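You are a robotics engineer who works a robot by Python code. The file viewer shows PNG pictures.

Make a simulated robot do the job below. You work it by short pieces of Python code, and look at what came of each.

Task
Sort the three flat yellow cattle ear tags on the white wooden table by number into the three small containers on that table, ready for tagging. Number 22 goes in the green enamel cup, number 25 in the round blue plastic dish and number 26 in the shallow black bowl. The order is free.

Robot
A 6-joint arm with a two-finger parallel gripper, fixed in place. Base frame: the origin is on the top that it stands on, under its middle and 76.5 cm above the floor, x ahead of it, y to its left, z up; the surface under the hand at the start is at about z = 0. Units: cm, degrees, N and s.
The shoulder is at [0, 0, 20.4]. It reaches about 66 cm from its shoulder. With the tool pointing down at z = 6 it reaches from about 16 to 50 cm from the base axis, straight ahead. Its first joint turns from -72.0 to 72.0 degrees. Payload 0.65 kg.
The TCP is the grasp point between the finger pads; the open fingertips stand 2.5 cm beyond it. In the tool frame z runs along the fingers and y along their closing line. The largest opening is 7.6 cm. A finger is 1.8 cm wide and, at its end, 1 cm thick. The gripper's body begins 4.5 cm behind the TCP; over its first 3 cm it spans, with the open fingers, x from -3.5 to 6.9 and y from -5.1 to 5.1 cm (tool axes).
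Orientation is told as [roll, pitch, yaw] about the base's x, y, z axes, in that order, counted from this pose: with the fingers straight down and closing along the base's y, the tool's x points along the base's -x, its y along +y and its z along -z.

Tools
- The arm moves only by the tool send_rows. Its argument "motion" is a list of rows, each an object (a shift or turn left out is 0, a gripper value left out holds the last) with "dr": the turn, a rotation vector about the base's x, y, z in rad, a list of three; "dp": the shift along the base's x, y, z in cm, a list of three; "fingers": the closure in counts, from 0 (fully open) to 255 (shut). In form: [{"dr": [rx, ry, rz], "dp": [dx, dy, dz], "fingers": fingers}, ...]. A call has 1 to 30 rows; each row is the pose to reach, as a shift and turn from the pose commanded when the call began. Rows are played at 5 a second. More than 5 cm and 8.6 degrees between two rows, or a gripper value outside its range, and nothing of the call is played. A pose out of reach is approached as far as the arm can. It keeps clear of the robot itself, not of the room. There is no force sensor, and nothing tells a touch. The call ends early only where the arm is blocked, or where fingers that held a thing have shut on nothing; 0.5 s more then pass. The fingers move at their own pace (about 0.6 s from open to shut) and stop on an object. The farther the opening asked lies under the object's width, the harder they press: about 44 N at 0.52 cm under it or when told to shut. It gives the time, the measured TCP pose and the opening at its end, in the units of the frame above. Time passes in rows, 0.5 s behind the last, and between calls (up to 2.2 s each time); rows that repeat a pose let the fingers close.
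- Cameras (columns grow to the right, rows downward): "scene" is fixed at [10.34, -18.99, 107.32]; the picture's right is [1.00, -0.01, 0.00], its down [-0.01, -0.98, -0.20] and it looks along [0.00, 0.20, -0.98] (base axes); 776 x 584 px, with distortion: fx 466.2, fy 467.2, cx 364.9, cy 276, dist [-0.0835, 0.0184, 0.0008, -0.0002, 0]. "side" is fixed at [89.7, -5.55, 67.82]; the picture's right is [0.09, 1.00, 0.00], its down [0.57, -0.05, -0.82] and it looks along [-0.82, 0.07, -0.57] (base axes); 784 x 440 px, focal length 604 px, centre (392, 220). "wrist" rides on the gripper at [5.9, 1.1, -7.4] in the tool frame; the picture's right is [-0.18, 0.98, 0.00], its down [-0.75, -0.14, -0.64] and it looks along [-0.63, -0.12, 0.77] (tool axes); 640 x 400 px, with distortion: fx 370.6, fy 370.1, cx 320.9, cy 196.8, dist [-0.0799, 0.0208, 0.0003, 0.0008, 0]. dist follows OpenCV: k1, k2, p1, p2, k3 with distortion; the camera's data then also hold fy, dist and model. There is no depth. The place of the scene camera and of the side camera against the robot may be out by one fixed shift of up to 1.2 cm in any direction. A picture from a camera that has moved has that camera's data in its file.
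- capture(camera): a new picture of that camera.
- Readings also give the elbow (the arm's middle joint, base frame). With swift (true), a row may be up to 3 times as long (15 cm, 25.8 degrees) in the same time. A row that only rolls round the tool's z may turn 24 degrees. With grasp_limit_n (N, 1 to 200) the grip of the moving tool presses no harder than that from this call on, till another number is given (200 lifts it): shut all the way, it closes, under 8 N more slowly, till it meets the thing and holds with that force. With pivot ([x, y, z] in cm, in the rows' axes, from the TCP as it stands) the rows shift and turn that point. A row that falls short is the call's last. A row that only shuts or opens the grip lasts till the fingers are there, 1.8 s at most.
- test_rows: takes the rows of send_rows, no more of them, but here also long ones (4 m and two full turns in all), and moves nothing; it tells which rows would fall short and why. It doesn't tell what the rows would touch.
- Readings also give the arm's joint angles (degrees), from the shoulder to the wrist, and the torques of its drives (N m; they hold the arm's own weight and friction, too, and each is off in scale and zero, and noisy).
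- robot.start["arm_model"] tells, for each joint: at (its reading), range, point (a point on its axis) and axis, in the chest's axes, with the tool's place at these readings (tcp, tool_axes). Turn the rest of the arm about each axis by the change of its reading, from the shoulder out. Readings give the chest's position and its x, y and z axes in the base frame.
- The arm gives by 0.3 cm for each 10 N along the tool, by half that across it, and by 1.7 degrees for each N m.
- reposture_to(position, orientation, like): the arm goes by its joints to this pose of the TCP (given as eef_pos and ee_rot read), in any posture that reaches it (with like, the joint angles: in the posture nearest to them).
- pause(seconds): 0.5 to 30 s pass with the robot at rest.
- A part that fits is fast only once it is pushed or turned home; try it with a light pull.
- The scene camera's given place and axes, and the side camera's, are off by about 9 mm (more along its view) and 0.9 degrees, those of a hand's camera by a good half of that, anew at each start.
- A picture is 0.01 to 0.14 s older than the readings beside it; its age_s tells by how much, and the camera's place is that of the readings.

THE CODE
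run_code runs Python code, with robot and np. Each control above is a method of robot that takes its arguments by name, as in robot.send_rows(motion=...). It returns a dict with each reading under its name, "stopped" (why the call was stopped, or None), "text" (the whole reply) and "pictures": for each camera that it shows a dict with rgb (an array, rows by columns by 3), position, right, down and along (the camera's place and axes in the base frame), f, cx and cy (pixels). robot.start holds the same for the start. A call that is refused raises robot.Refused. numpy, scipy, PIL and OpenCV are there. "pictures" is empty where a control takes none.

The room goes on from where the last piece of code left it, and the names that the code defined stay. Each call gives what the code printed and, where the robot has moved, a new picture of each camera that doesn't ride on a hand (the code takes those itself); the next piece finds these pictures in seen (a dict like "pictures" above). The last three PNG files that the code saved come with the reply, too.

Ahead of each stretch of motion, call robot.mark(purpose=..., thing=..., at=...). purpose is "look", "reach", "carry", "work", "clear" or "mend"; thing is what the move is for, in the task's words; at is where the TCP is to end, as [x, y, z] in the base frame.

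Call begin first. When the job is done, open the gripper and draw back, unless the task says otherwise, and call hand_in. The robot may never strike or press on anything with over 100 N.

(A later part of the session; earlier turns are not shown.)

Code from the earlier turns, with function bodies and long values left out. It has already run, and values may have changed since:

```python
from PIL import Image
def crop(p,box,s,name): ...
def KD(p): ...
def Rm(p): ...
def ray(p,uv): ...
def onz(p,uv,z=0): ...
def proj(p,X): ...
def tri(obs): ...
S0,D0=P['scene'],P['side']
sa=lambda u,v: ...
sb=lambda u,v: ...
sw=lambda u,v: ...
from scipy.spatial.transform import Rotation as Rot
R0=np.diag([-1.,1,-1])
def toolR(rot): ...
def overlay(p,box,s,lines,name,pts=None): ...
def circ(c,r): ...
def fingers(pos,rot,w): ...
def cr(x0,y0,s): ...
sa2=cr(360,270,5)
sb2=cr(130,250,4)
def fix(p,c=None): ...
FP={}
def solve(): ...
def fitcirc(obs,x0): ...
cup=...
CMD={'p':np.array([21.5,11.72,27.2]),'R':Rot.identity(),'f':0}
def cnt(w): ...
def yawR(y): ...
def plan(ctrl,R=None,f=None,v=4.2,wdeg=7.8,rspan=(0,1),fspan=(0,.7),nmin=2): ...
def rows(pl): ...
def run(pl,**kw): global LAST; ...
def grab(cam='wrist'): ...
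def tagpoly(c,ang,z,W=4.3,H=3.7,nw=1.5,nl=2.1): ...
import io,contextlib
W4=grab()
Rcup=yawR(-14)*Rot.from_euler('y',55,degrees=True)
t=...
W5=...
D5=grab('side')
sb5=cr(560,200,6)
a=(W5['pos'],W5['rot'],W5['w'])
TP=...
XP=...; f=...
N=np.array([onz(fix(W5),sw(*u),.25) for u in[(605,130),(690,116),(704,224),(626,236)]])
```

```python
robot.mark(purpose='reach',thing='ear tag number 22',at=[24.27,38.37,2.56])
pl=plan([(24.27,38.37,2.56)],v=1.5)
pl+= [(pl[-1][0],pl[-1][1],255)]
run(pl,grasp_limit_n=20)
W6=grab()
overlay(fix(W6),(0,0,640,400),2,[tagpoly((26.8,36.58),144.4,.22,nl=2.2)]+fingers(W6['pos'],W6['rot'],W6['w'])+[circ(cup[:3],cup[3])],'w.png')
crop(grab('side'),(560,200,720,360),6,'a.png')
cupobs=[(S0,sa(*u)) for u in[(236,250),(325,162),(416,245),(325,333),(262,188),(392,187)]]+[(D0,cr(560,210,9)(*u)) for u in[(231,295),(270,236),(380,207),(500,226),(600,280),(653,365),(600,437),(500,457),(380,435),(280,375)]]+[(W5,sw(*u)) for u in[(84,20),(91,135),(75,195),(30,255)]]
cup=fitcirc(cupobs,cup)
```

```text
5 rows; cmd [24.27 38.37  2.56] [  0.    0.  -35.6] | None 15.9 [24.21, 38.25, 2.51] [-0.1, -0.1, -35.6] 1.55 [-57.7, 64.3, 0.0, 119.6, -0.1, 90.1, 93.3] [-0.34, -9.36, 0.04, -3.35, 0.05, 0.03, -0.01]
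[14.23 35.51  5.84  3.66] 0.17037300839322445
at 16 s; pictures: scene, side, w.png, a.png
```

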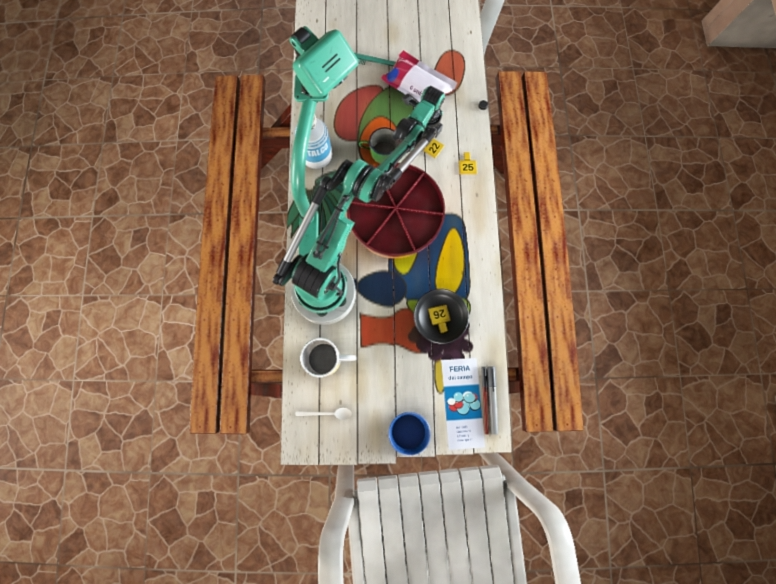

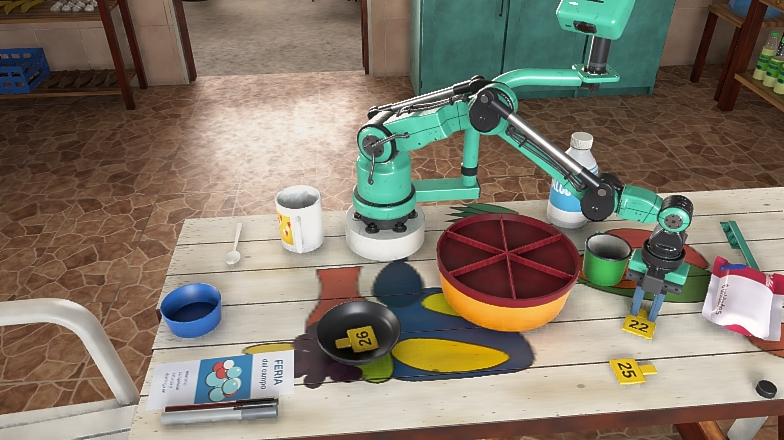

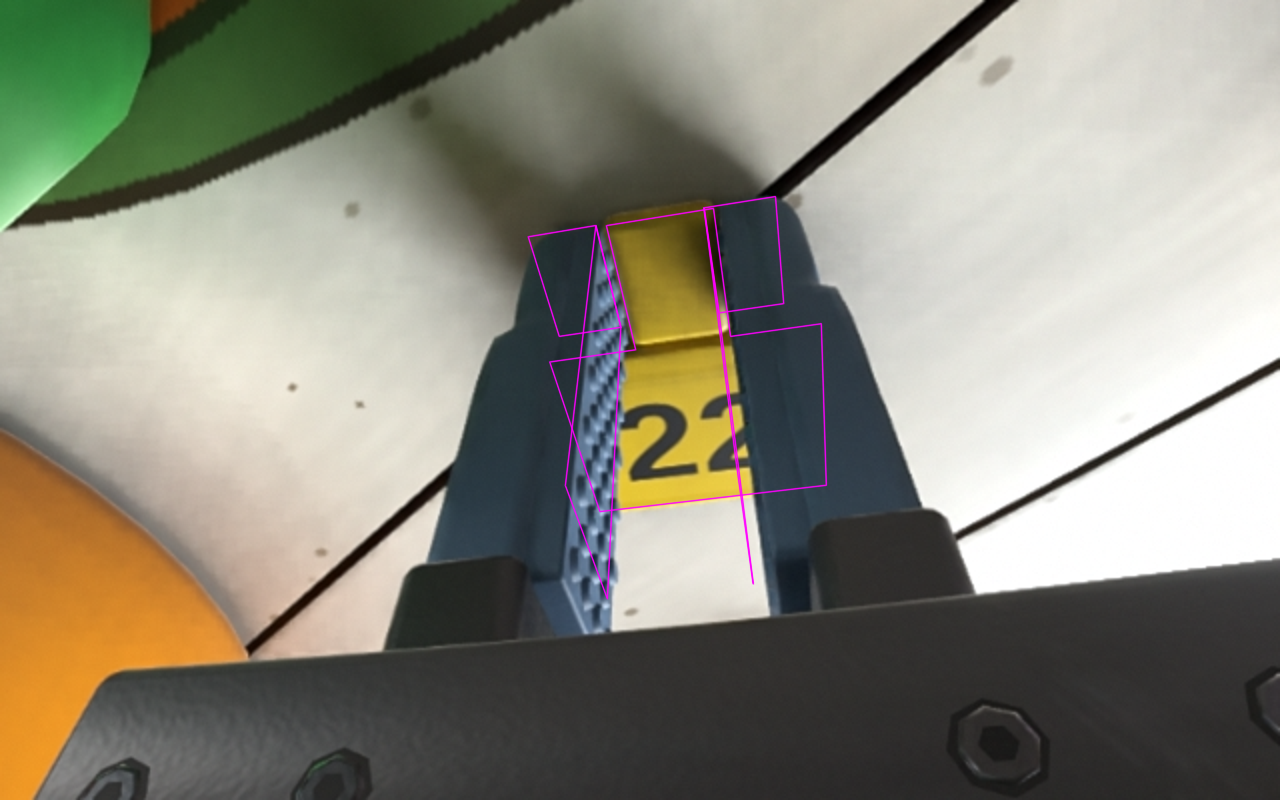

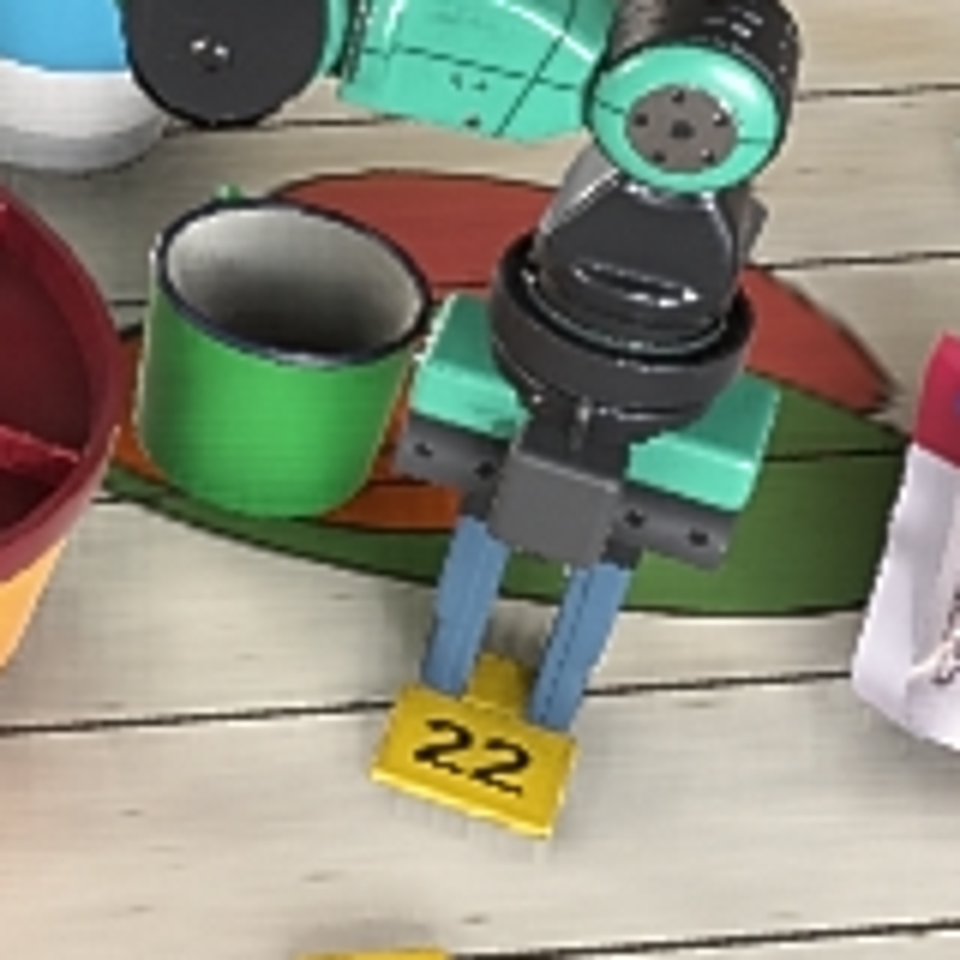

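```python
d=-np.array([np.cos(np.radians(-14)),np.sin(np.radians(-14))])
xy=cup[:2]-0.7*d; print(xy)
TAG=np.array([[-4.9,-2.15,2.35],[-1.2,-2.15,2.35],[-1.2,-.77,2.35],[1,-.77,2.35],[1,.77,2.35],[-1.2,.77,2.35],[-1.2,2.15,2.35],[-4.9,2.15,2.35]])
pl=plan([(24.27,38.37,11),(20,37,14),(xy[0],xy[1],12.4)],Rcup,rspan=(.1,.92),v=3,wdeg=6.5)
for p,R,f in pl:
    T=TAG@(R.as_matrix()@R0).T+p
    print(p,round(T[:,2].min(),1),round(np.linalg.norm(T[:,:2]-cup[:2],axis=1).min(),1))
t=robot.test_rows(motion=rows(pl))['text'];print(t)
if 'every row' in t:
    robot.mark(purpose='carry',thing='ear tag number 22 to the green enamel cup',at=[float(xy[0]),float(xy[1]),6.8])
    run(pl)
    W7=grab();D7=grab('side');S7=grab('scene')
    T=TAG@toolR(W7['rot']).T+W7['pos']
    L=[T,circ(cup[:3],cup[3])]
    overlay(fix(W7),(0,0,640,400),2,L,'w.png')
    overlay(fix(D7),(560,150,720,310),6,L,'a.png')
    overlay(fix(S7),(350,90,470,190),9,L,'b.png')
```

```text
[14.91 35.34]
[24.27 38.37  3.07] 0.7 9.2
[24.25 38.36  4.08] 1.7 9.2
[24.19 38.34  5.61] 2.9 9.0
[24.07 38.3   7.12] 3.9 8.7
[23.86 38.24  8.63] 5.0 8.3
[23.52 38.13 10.11] 6.1 7.8
[22.97 37.95 11.51] 7.1 7.1
[21.98 37.63 12.6 ] 7.9 5.9
[20.62 37.2  13.12] 8.2 4.4
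[19.18 36.73 13.22] 8.1 2.7
[17.73 36.26 13.09] 7.8 1.2
[16.31 35.8  12.8 ] 7.4 0.6
[15.38 35.49 12.54] 7.2 0.5
[14.91 35.34 12.4 ] 7.0 0.9
every row is in reach
14 rows; cmd [14.91 35.34 12.4 ] [  0.  55. -14.] | None 19.0 [15.02, 35.33, 12.32] [-0.5, 55.0, -14.2] 1.55 [-48.7, 52.2, 0.0, 122.4, 51.7, 112.3, 73.6] [-0.53, -8.38, 0.03, -3.42, 0.48, 0.16, 0.01]
at 19 s; pictures: scene, side, w.png, a.png, b.png
```

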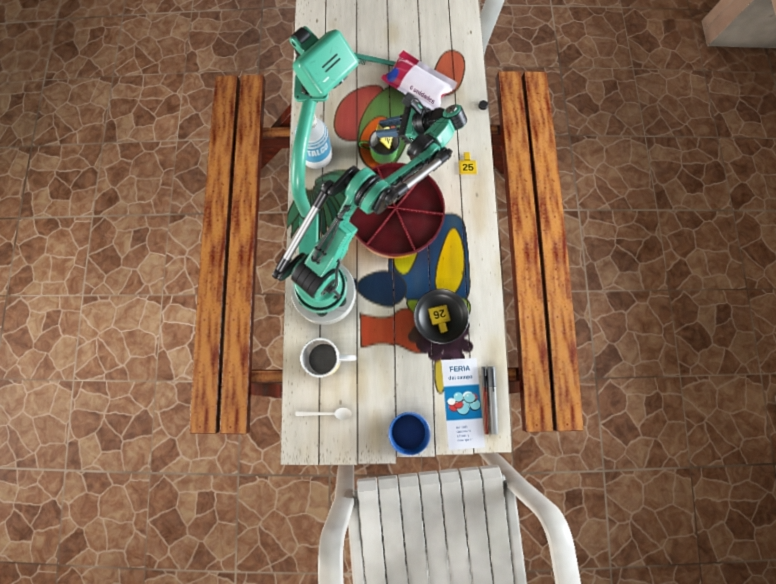

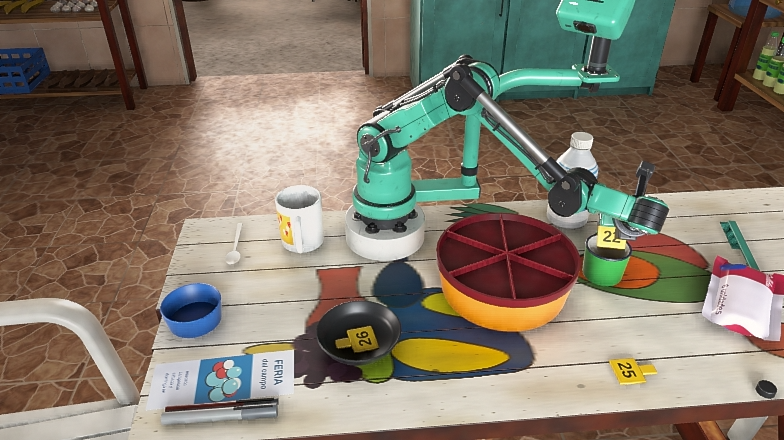

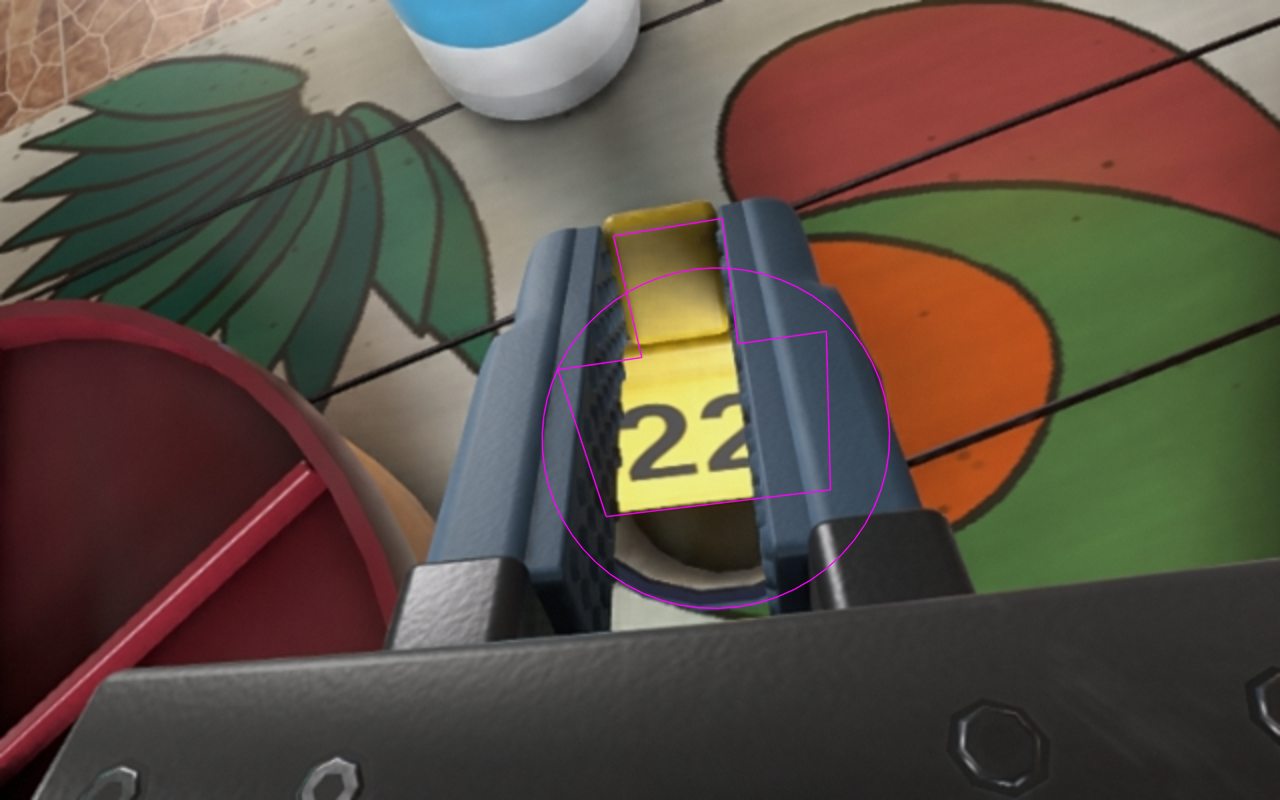

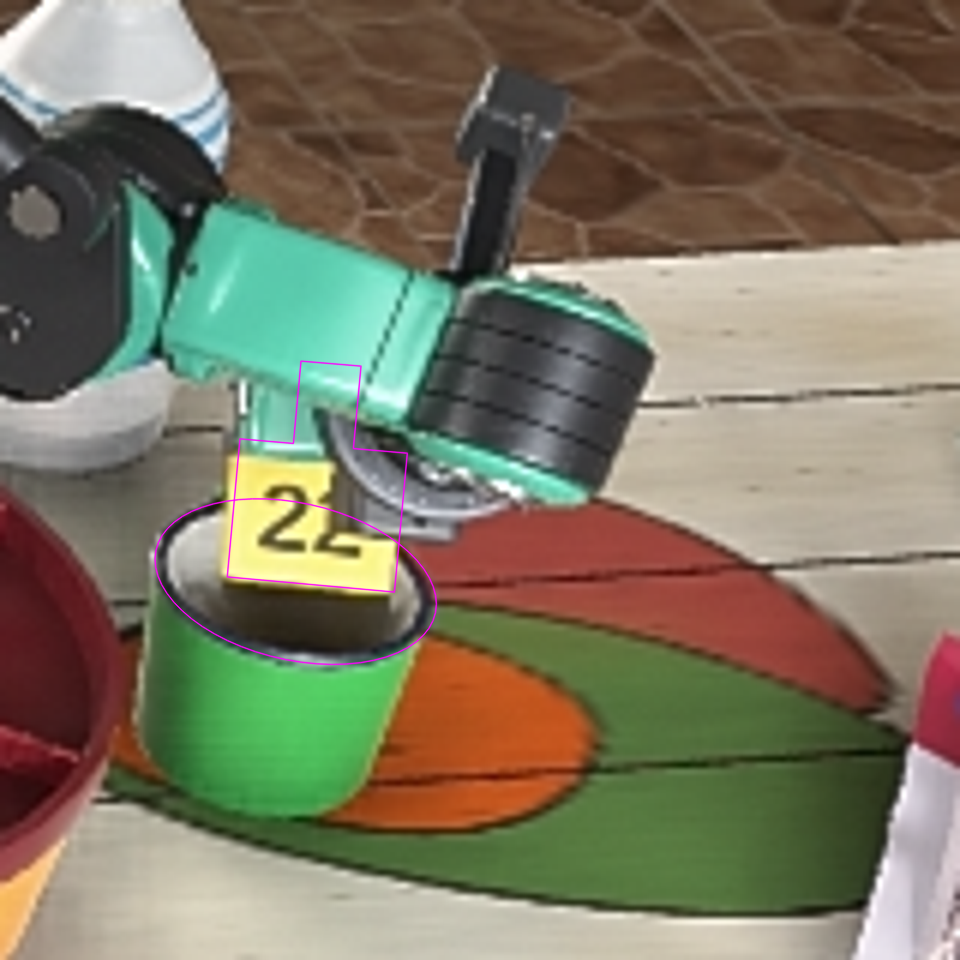

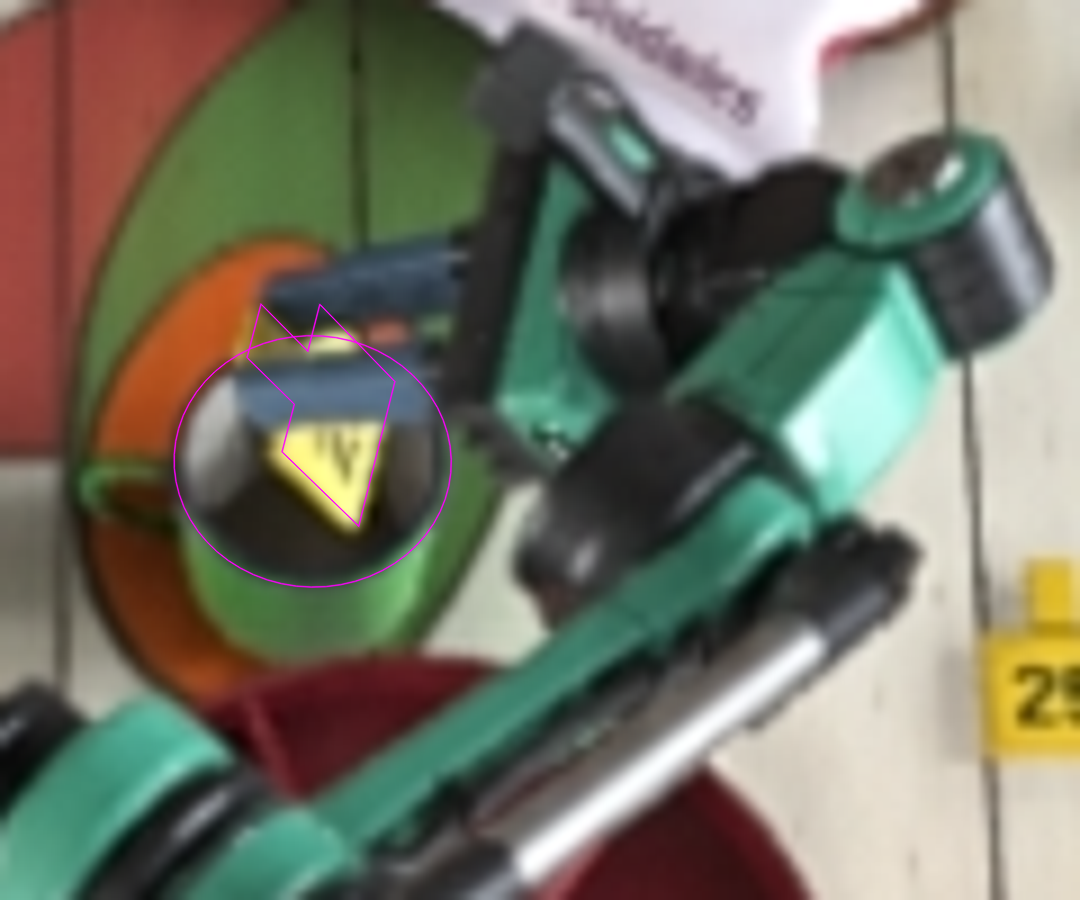

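```python
run(plan([(14.93,35.44,6.9)],v=1.5))
W8=grab();D8=grab('side');S8=grab('scene')
T=TAG@toolR(W8['rot']).T+W8['pos'];print(T)
L=[circ(cup[:3],cup[3])]
overlay(fix(W8),(0,0,640,400),2,L,'w.png')
overlay(fix(D8),(560,150,720,310),6,L,'a.png')
overlay(fix(S8),(350,90,470,190),9,L,'b.png')
```

```text
6 rows; cmd [14.93 35.44  6.9 ] [  0.  55. -14.] | None 20.5 [15.07, 35.42, 6.98] [-0.4, 54.9, -14.2] 1.55 [-48.9, 62.7, 0.0, 131.0, 51.7, 112.1, 73.7] [-0.66, -8.82, 0.04, -2.78, 0.49, 0.12, 0.0]
[[15.42 33.1   1.63]
 [13.36 33.62  4.66]
 [13.69 34.96  4.65]
 [12.46 35.27  6.45]
 [12.83 36.76  6.44]
 [14.06 36.45  4.64]
 [14.39 37.79  4.64]
 [16.45 37.27  1.61]]
at 21 s; pictures: scene, side, w.png, a.png, b.png
```

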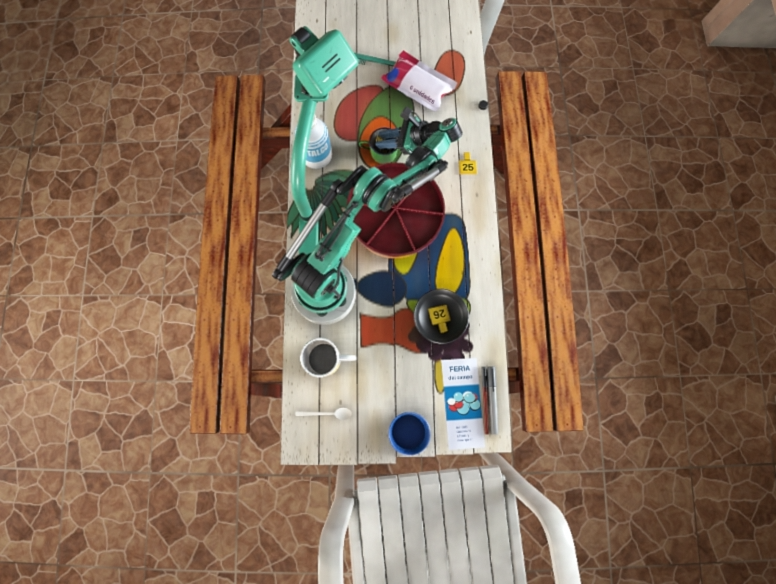

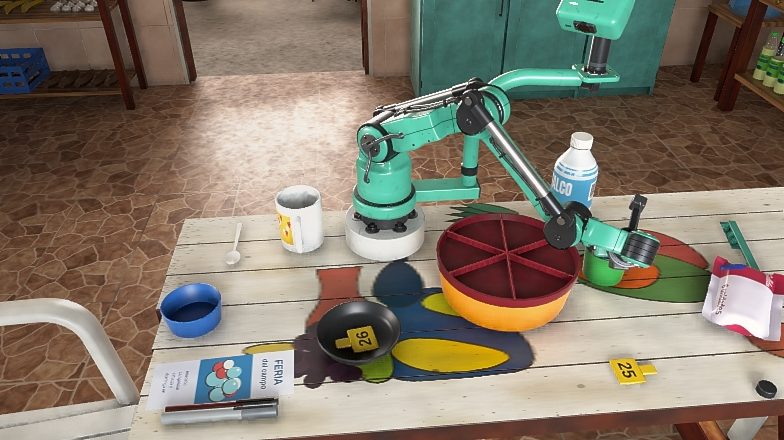

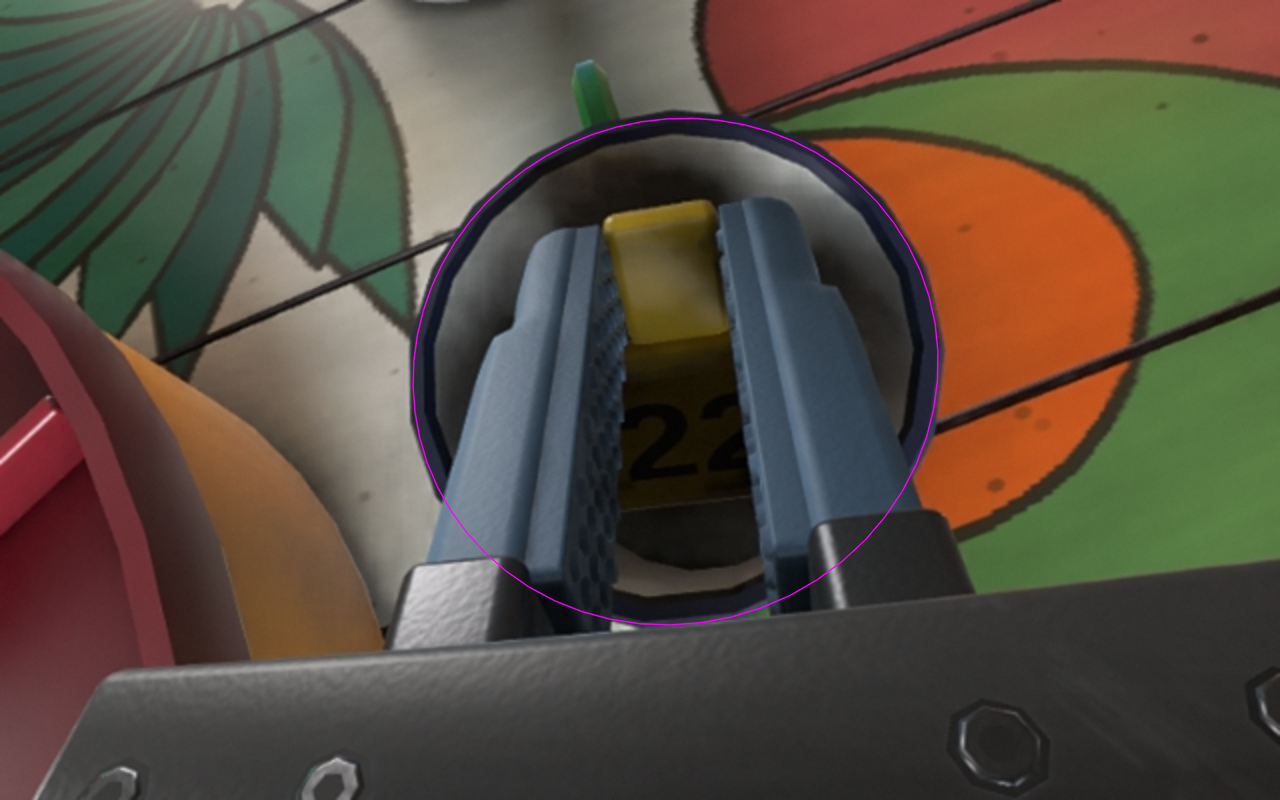

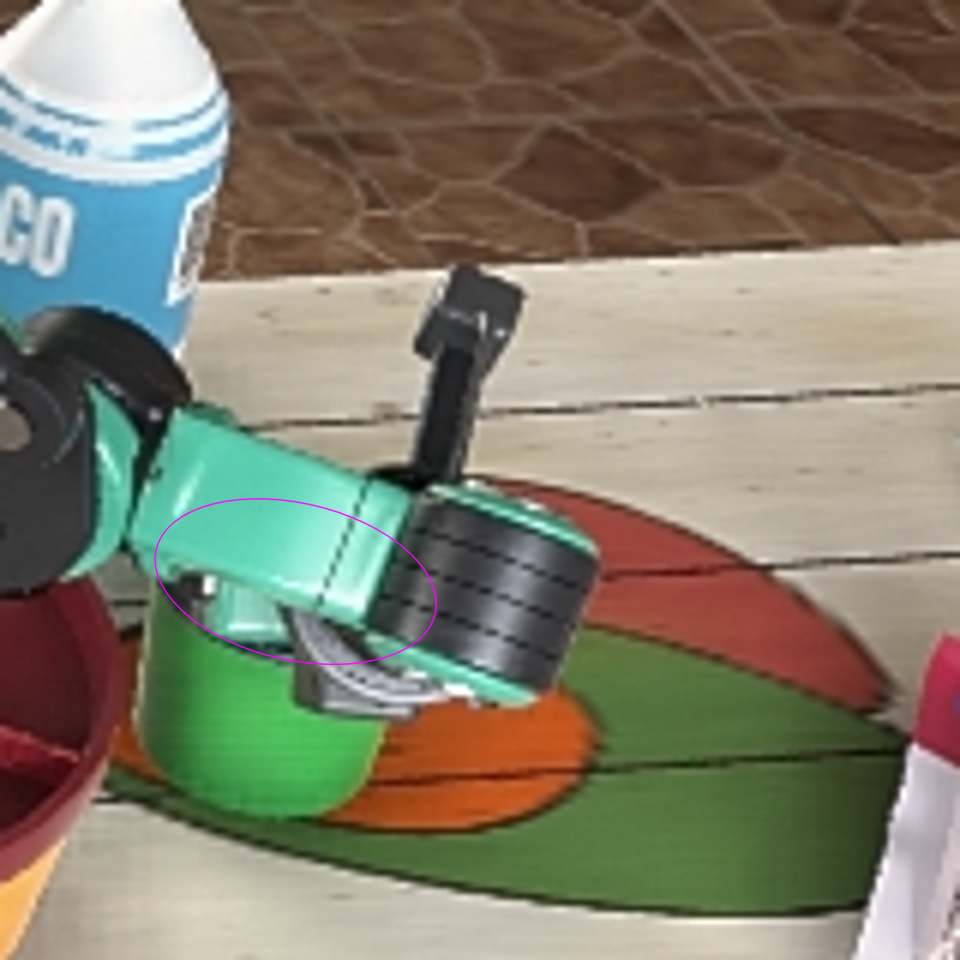

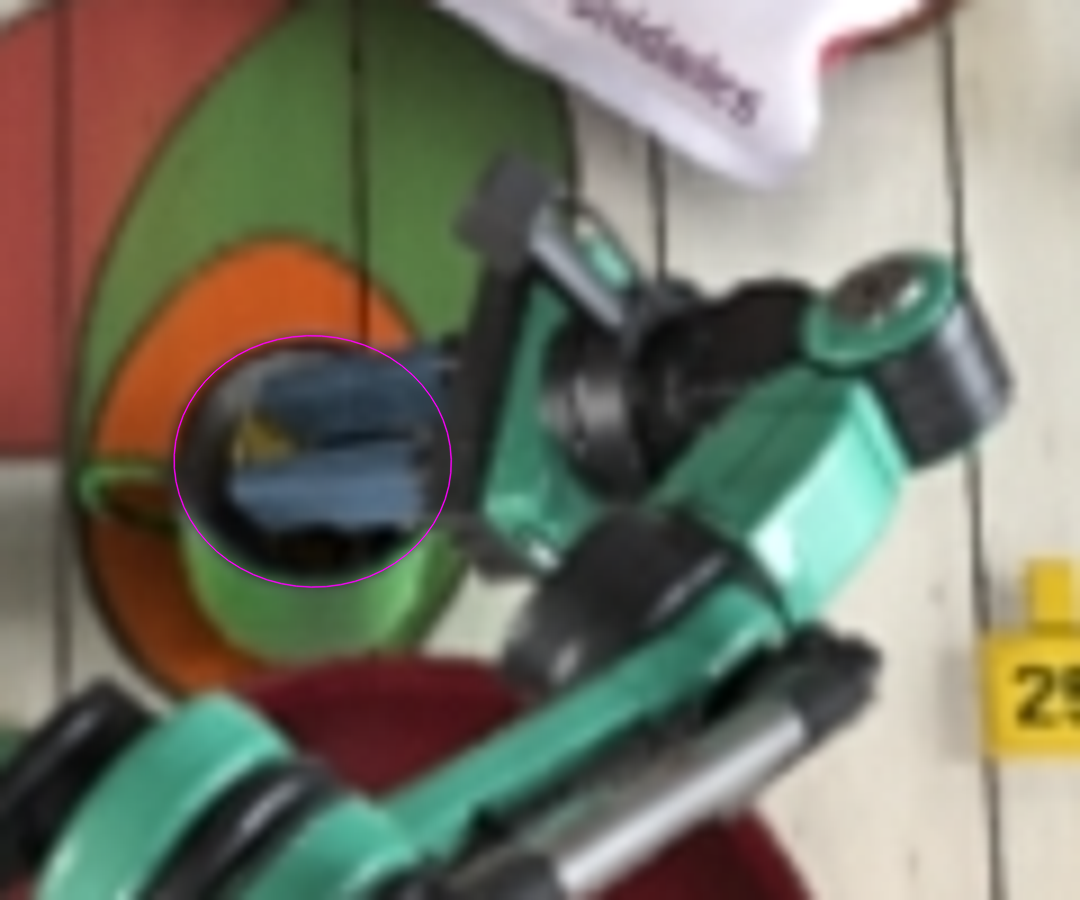

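```python
robot.mark(purpose='clear',thing='ear tag number 22',at=CMD['p'].tolist())
run([(CMD['p'].copy(),CMD['R'],cnt(2.3))])
W9=grab()
Image.fromarray((255*(W9['rgb']/255.)**.55).astype(np.uint8)).resize((1280,800),Image.BICUBIC).save('w.png')
blue=fitcirc([(S0,sa2(*u)) for u in[(143,818),(247,709),(353,818),(247,924)]]+[(D0,sb2(*u)) for u in[(121,240),(275,131),(365,190),(205,290),(300,264),(180,160)]],[19,-31,4,4.5])
overlay(fix(D8),(150,270,240,350),10,[circ(blue[:3],blue[3])],'a.png')
overlay(fix(S8),(375,400,445,470),12,[circ(blue[:3],blue[3])],'b.png')
```

```text
1 rows; cmd [14.93 35.44  6.9 ] [  0.  55. -14.] | None 21.3 [14.98, 35.4, 6.91] [0.4, 55.0, -13.5] 2.34 [-48.7, 62.4, 0.0, 131.4, 51.8, 112.0, 73.2] [-0.5, -8.52, 0.09, -2.75, 0.54, 0.21, 0.01]
[ 18.76 -31.03   3.54   4.41] 0.2043455168180497
at 21 s; pictures: scene, side, w.png, a.png, b.png
```

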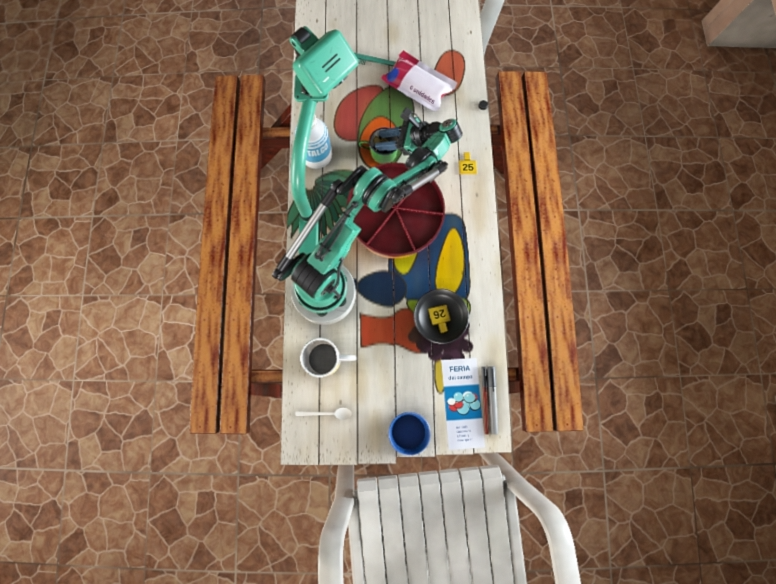

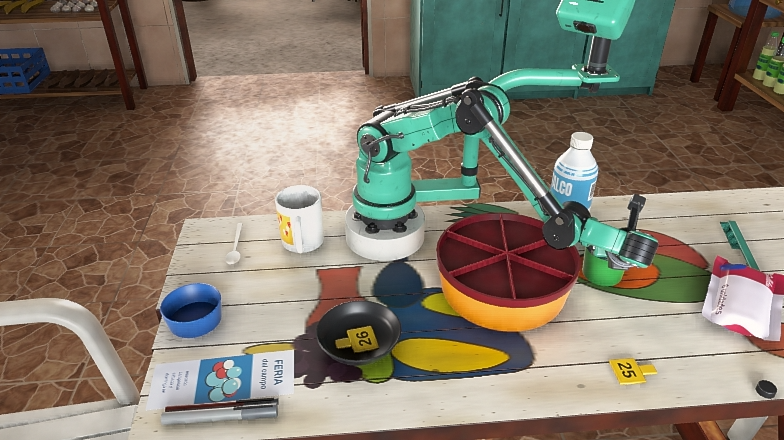

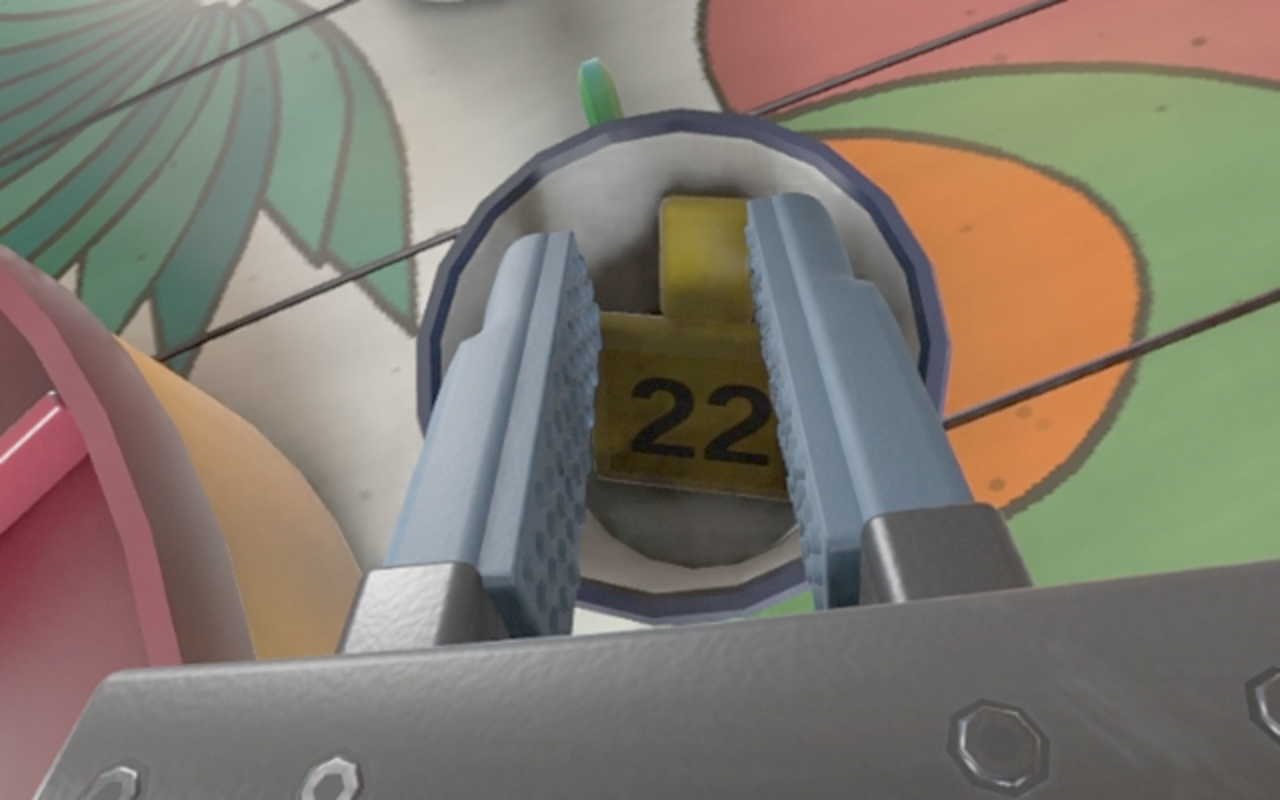

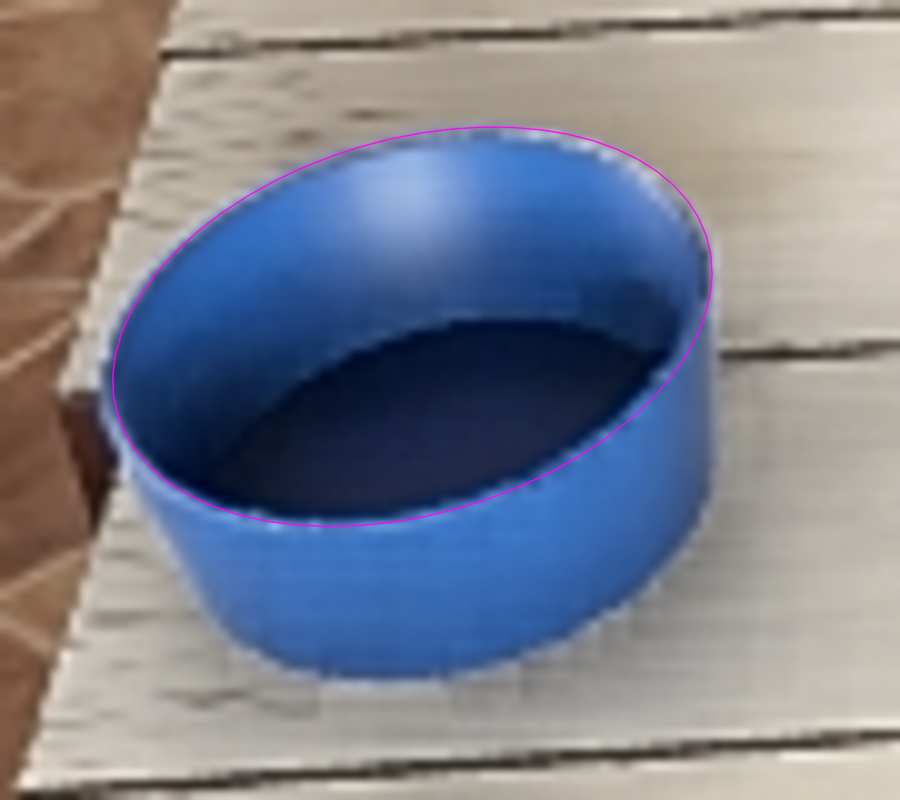

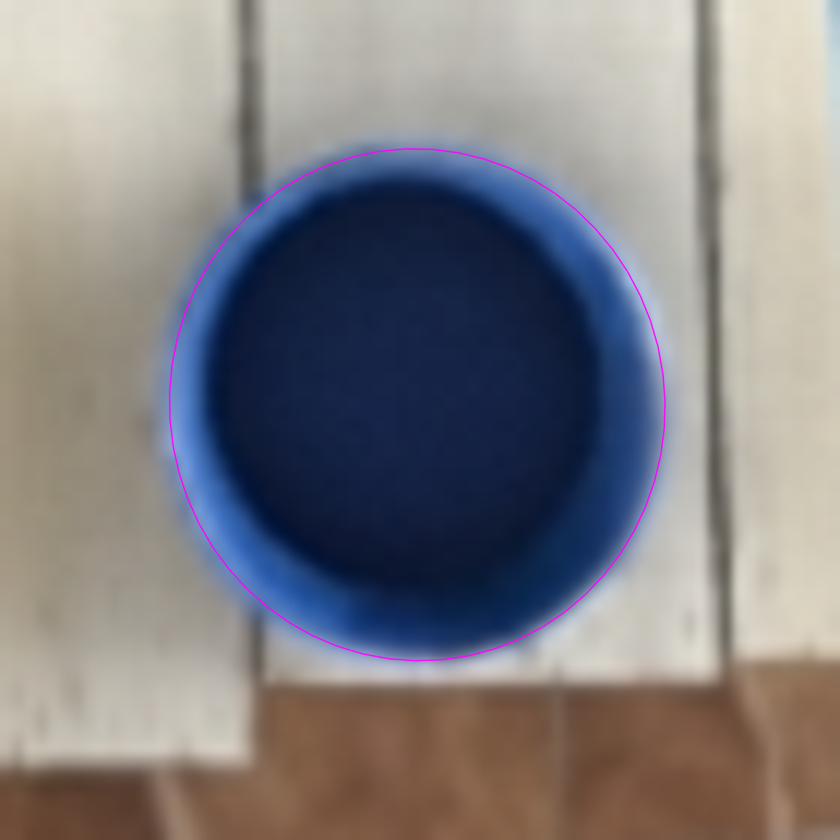

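```python
pl=plan([(15.6,35.3,13.5),(35.05,32.0,15),(35.05,32.0,6.3)],yawR(-90.7),cnt(6.2),rspan=(.11,.92),fspan=(.25,.75),v=4.2,wdeg=8.2)
for p,R,f in pl: print(p,R.as_euler('xyz',degrees=True),f)
t=robot.test_rows(motion=rows(pl+[(np.array([35.05,32,2.5]),yawR(-90.7),50)]))['text'];print(t)
if 'every row' in t:
    robot.mark(purpose='reach',thing='ear tag number 25',at=[35.05,32.0,2.56])
    run(pl)
    W10=grab();D10=grab('side')
    overlay(fix(W10),(0,0,640,400),2,[tagpoly((35.03,31.31),89.3,.2,nl=2.2)]+fingers(W10['pos'],W10['rot'],W10['w']),'w.png')
    overlay(fix(D10),(560,220,720,400),6,fingers(W10['pos'],W10['rot'],W10['w'])+[circ(cup[:3],cup[3])],'a.png')
```

```text
[15.03 35.42  7.58] [  0.  55. -14.] 178
[15.39 35.35  8.9 ] [  0.  55. -14.] 178
[16.41 35.17 10.68] [ -2.39  53.06 -18.79] 178
[17.91 34.91 12.07] [ -6.37  48.5  -28.09] 178
[19.7  34.61 13.04] [ -8.96  43.62 -36.16] 169
[21.63 34.28 13.68] [-10.47  38.54 -43.36] 150
[23.63 33.94 14.07] [-11.1   33.36 -49.95] 131
[25.66 33.59 14.27] [-11.03  28.16 -56.12] 112
[27.69 33.25 14.29] [-10.36  22.99 -62.03] 94
[29.71 32.91 14.01] [ -9.15  17.92 -67.82] 75
[31.62 32.58 13.3 ] [ -7.45  12.98 -73.58] 56
[33.23 32.31 12.06] [ -5.29   8.23 -79.39] 47
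[34.33 32.12 10.34] [ -2.67   3.72 -85.32] 47
[34.89 32.03  8.36] [  0.   -0.  -90.7] 47
[35.03 32.    6.99] [  0.   -0.  -90.7] 47
[35.05 32.    6.3 ] [  0.   -0.  -90.7] 47
every row is in reach
16 rows; cmd [35.05 32.    6.3 ] [  0.   -0.  -90.7] | None 24.9 [35.05, 32.01, 6.41] [0.0, 0.1, -90.7] 6.21 [-42.3, 65.9, 0.0, 106.3, 0.1, 89.9, 133.0] [-0.65, -10.03, 0.07, -3.63, 0.11, 0.02, -0.01]
at 25 s; pictures: scene, side, w.png, a.png
```

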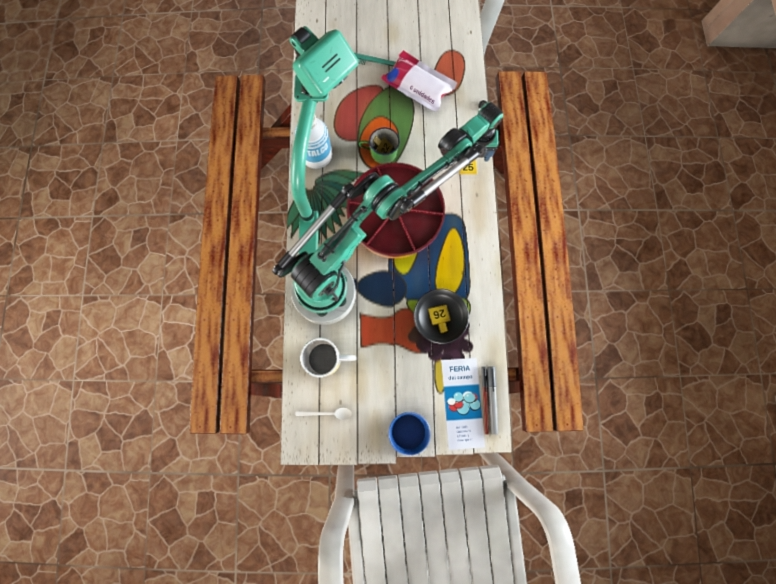

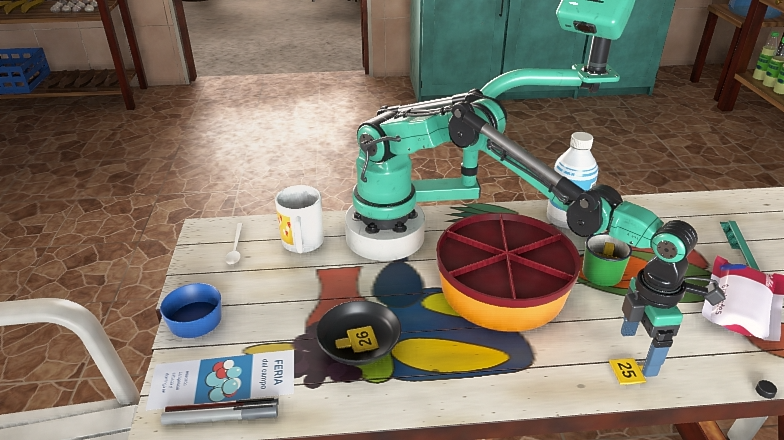

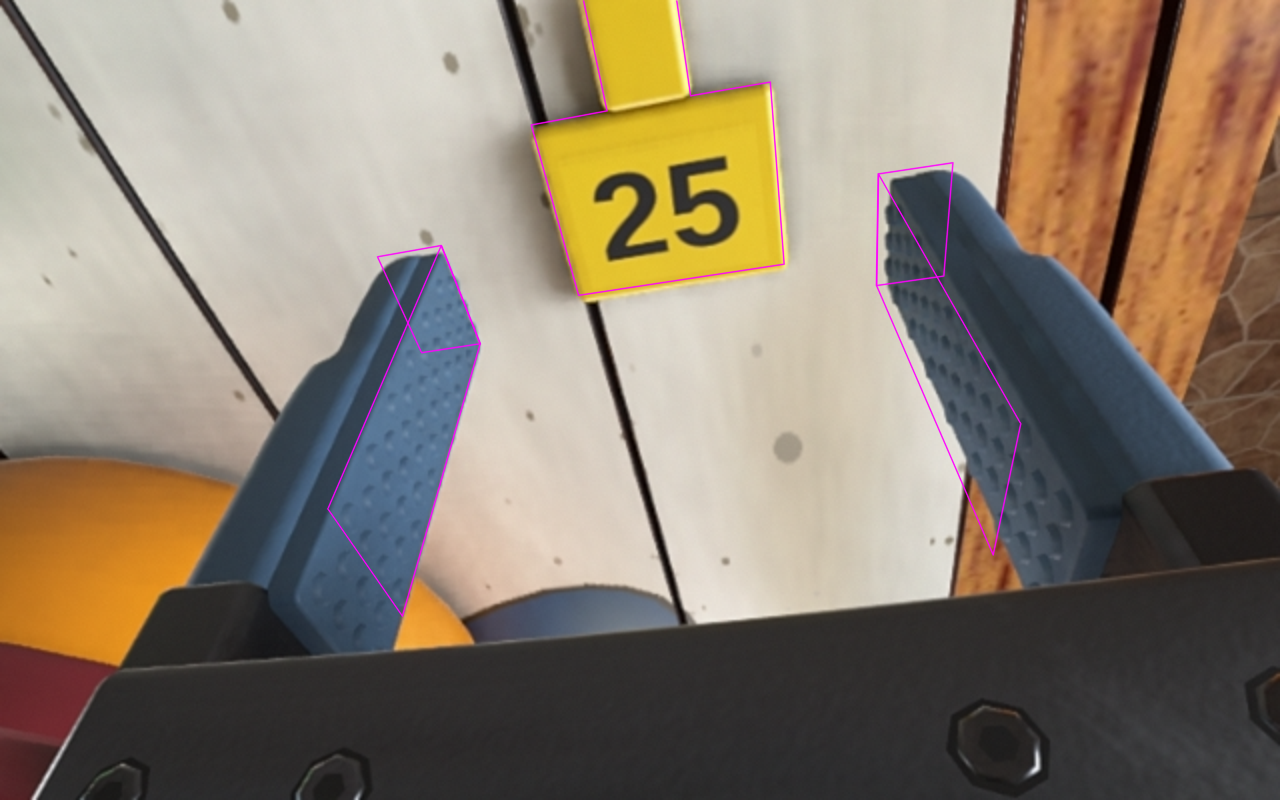

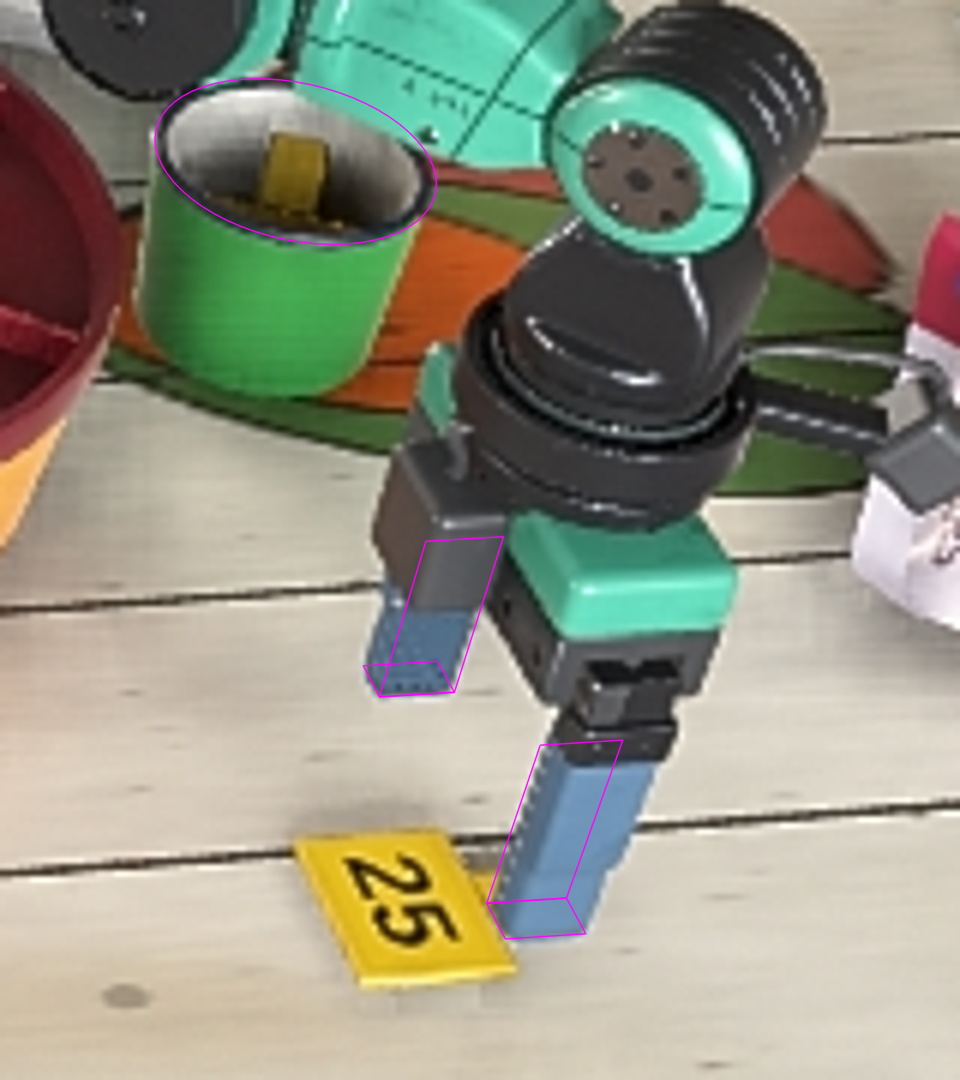

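```python
pl=plan([(35.0,31.95,2.56)],v=1.5)
pl+= [(pl[-1][0],pl[-1][1],255)]
run(pl,grasp_limit_n=20)
W11=grab()
overlay(fix(W11),(0,0,640,400),2,[tagpoly((35.03,31.31),89.3,.2,nl=2.2)],'w.png')
sB=cr(150,270,10);sA=cr(375,400,12)
blue=fitcirc([(S0,sA(*u)) for u in[(160,405),(415,142),(672,405),(415,666)]]+[(D0,sB(*u)) for u in[(102,380),(200,228),(340,153),(490,127),(640,170),(712,270),(620,430),(480,503),(330,529),(180,500)]],[19,-31,4,4.5])
fl=np.array([onz(fix(S0),sA(*u),.3) for u in[(202,385),(603,385),(403,176),(403,592)]]);print(fl,fl.mean(0))
```

```text
5 rows; cmd [35.   31.95  2.56] [  0.   -0.  -90.7] | None 27.7 [34.95, 31.97, 2.57] [-0.1, 0.1, -90.6] 4.32 [-42.3, 71.3, 0.0, 112.7, 0.1, 89.9, 132.9] [-0.44, -9.8, 0.04, -3.57, 0.09, 0.03, 0.0]
[ 18.76 -31.09   3.49   4.47] 0.1302934823300559
[[ 15.08 -31.08   0.3 ]
 [ 22.44 -31.14   0.3 ]
 [ 18.84 -27.37   0.3 ]
 [ 18.7  -34.77   0.3 ]] [ 18.77 -31.09   0.3 ]
at 28 s; pictures: scene, side, w.png
```

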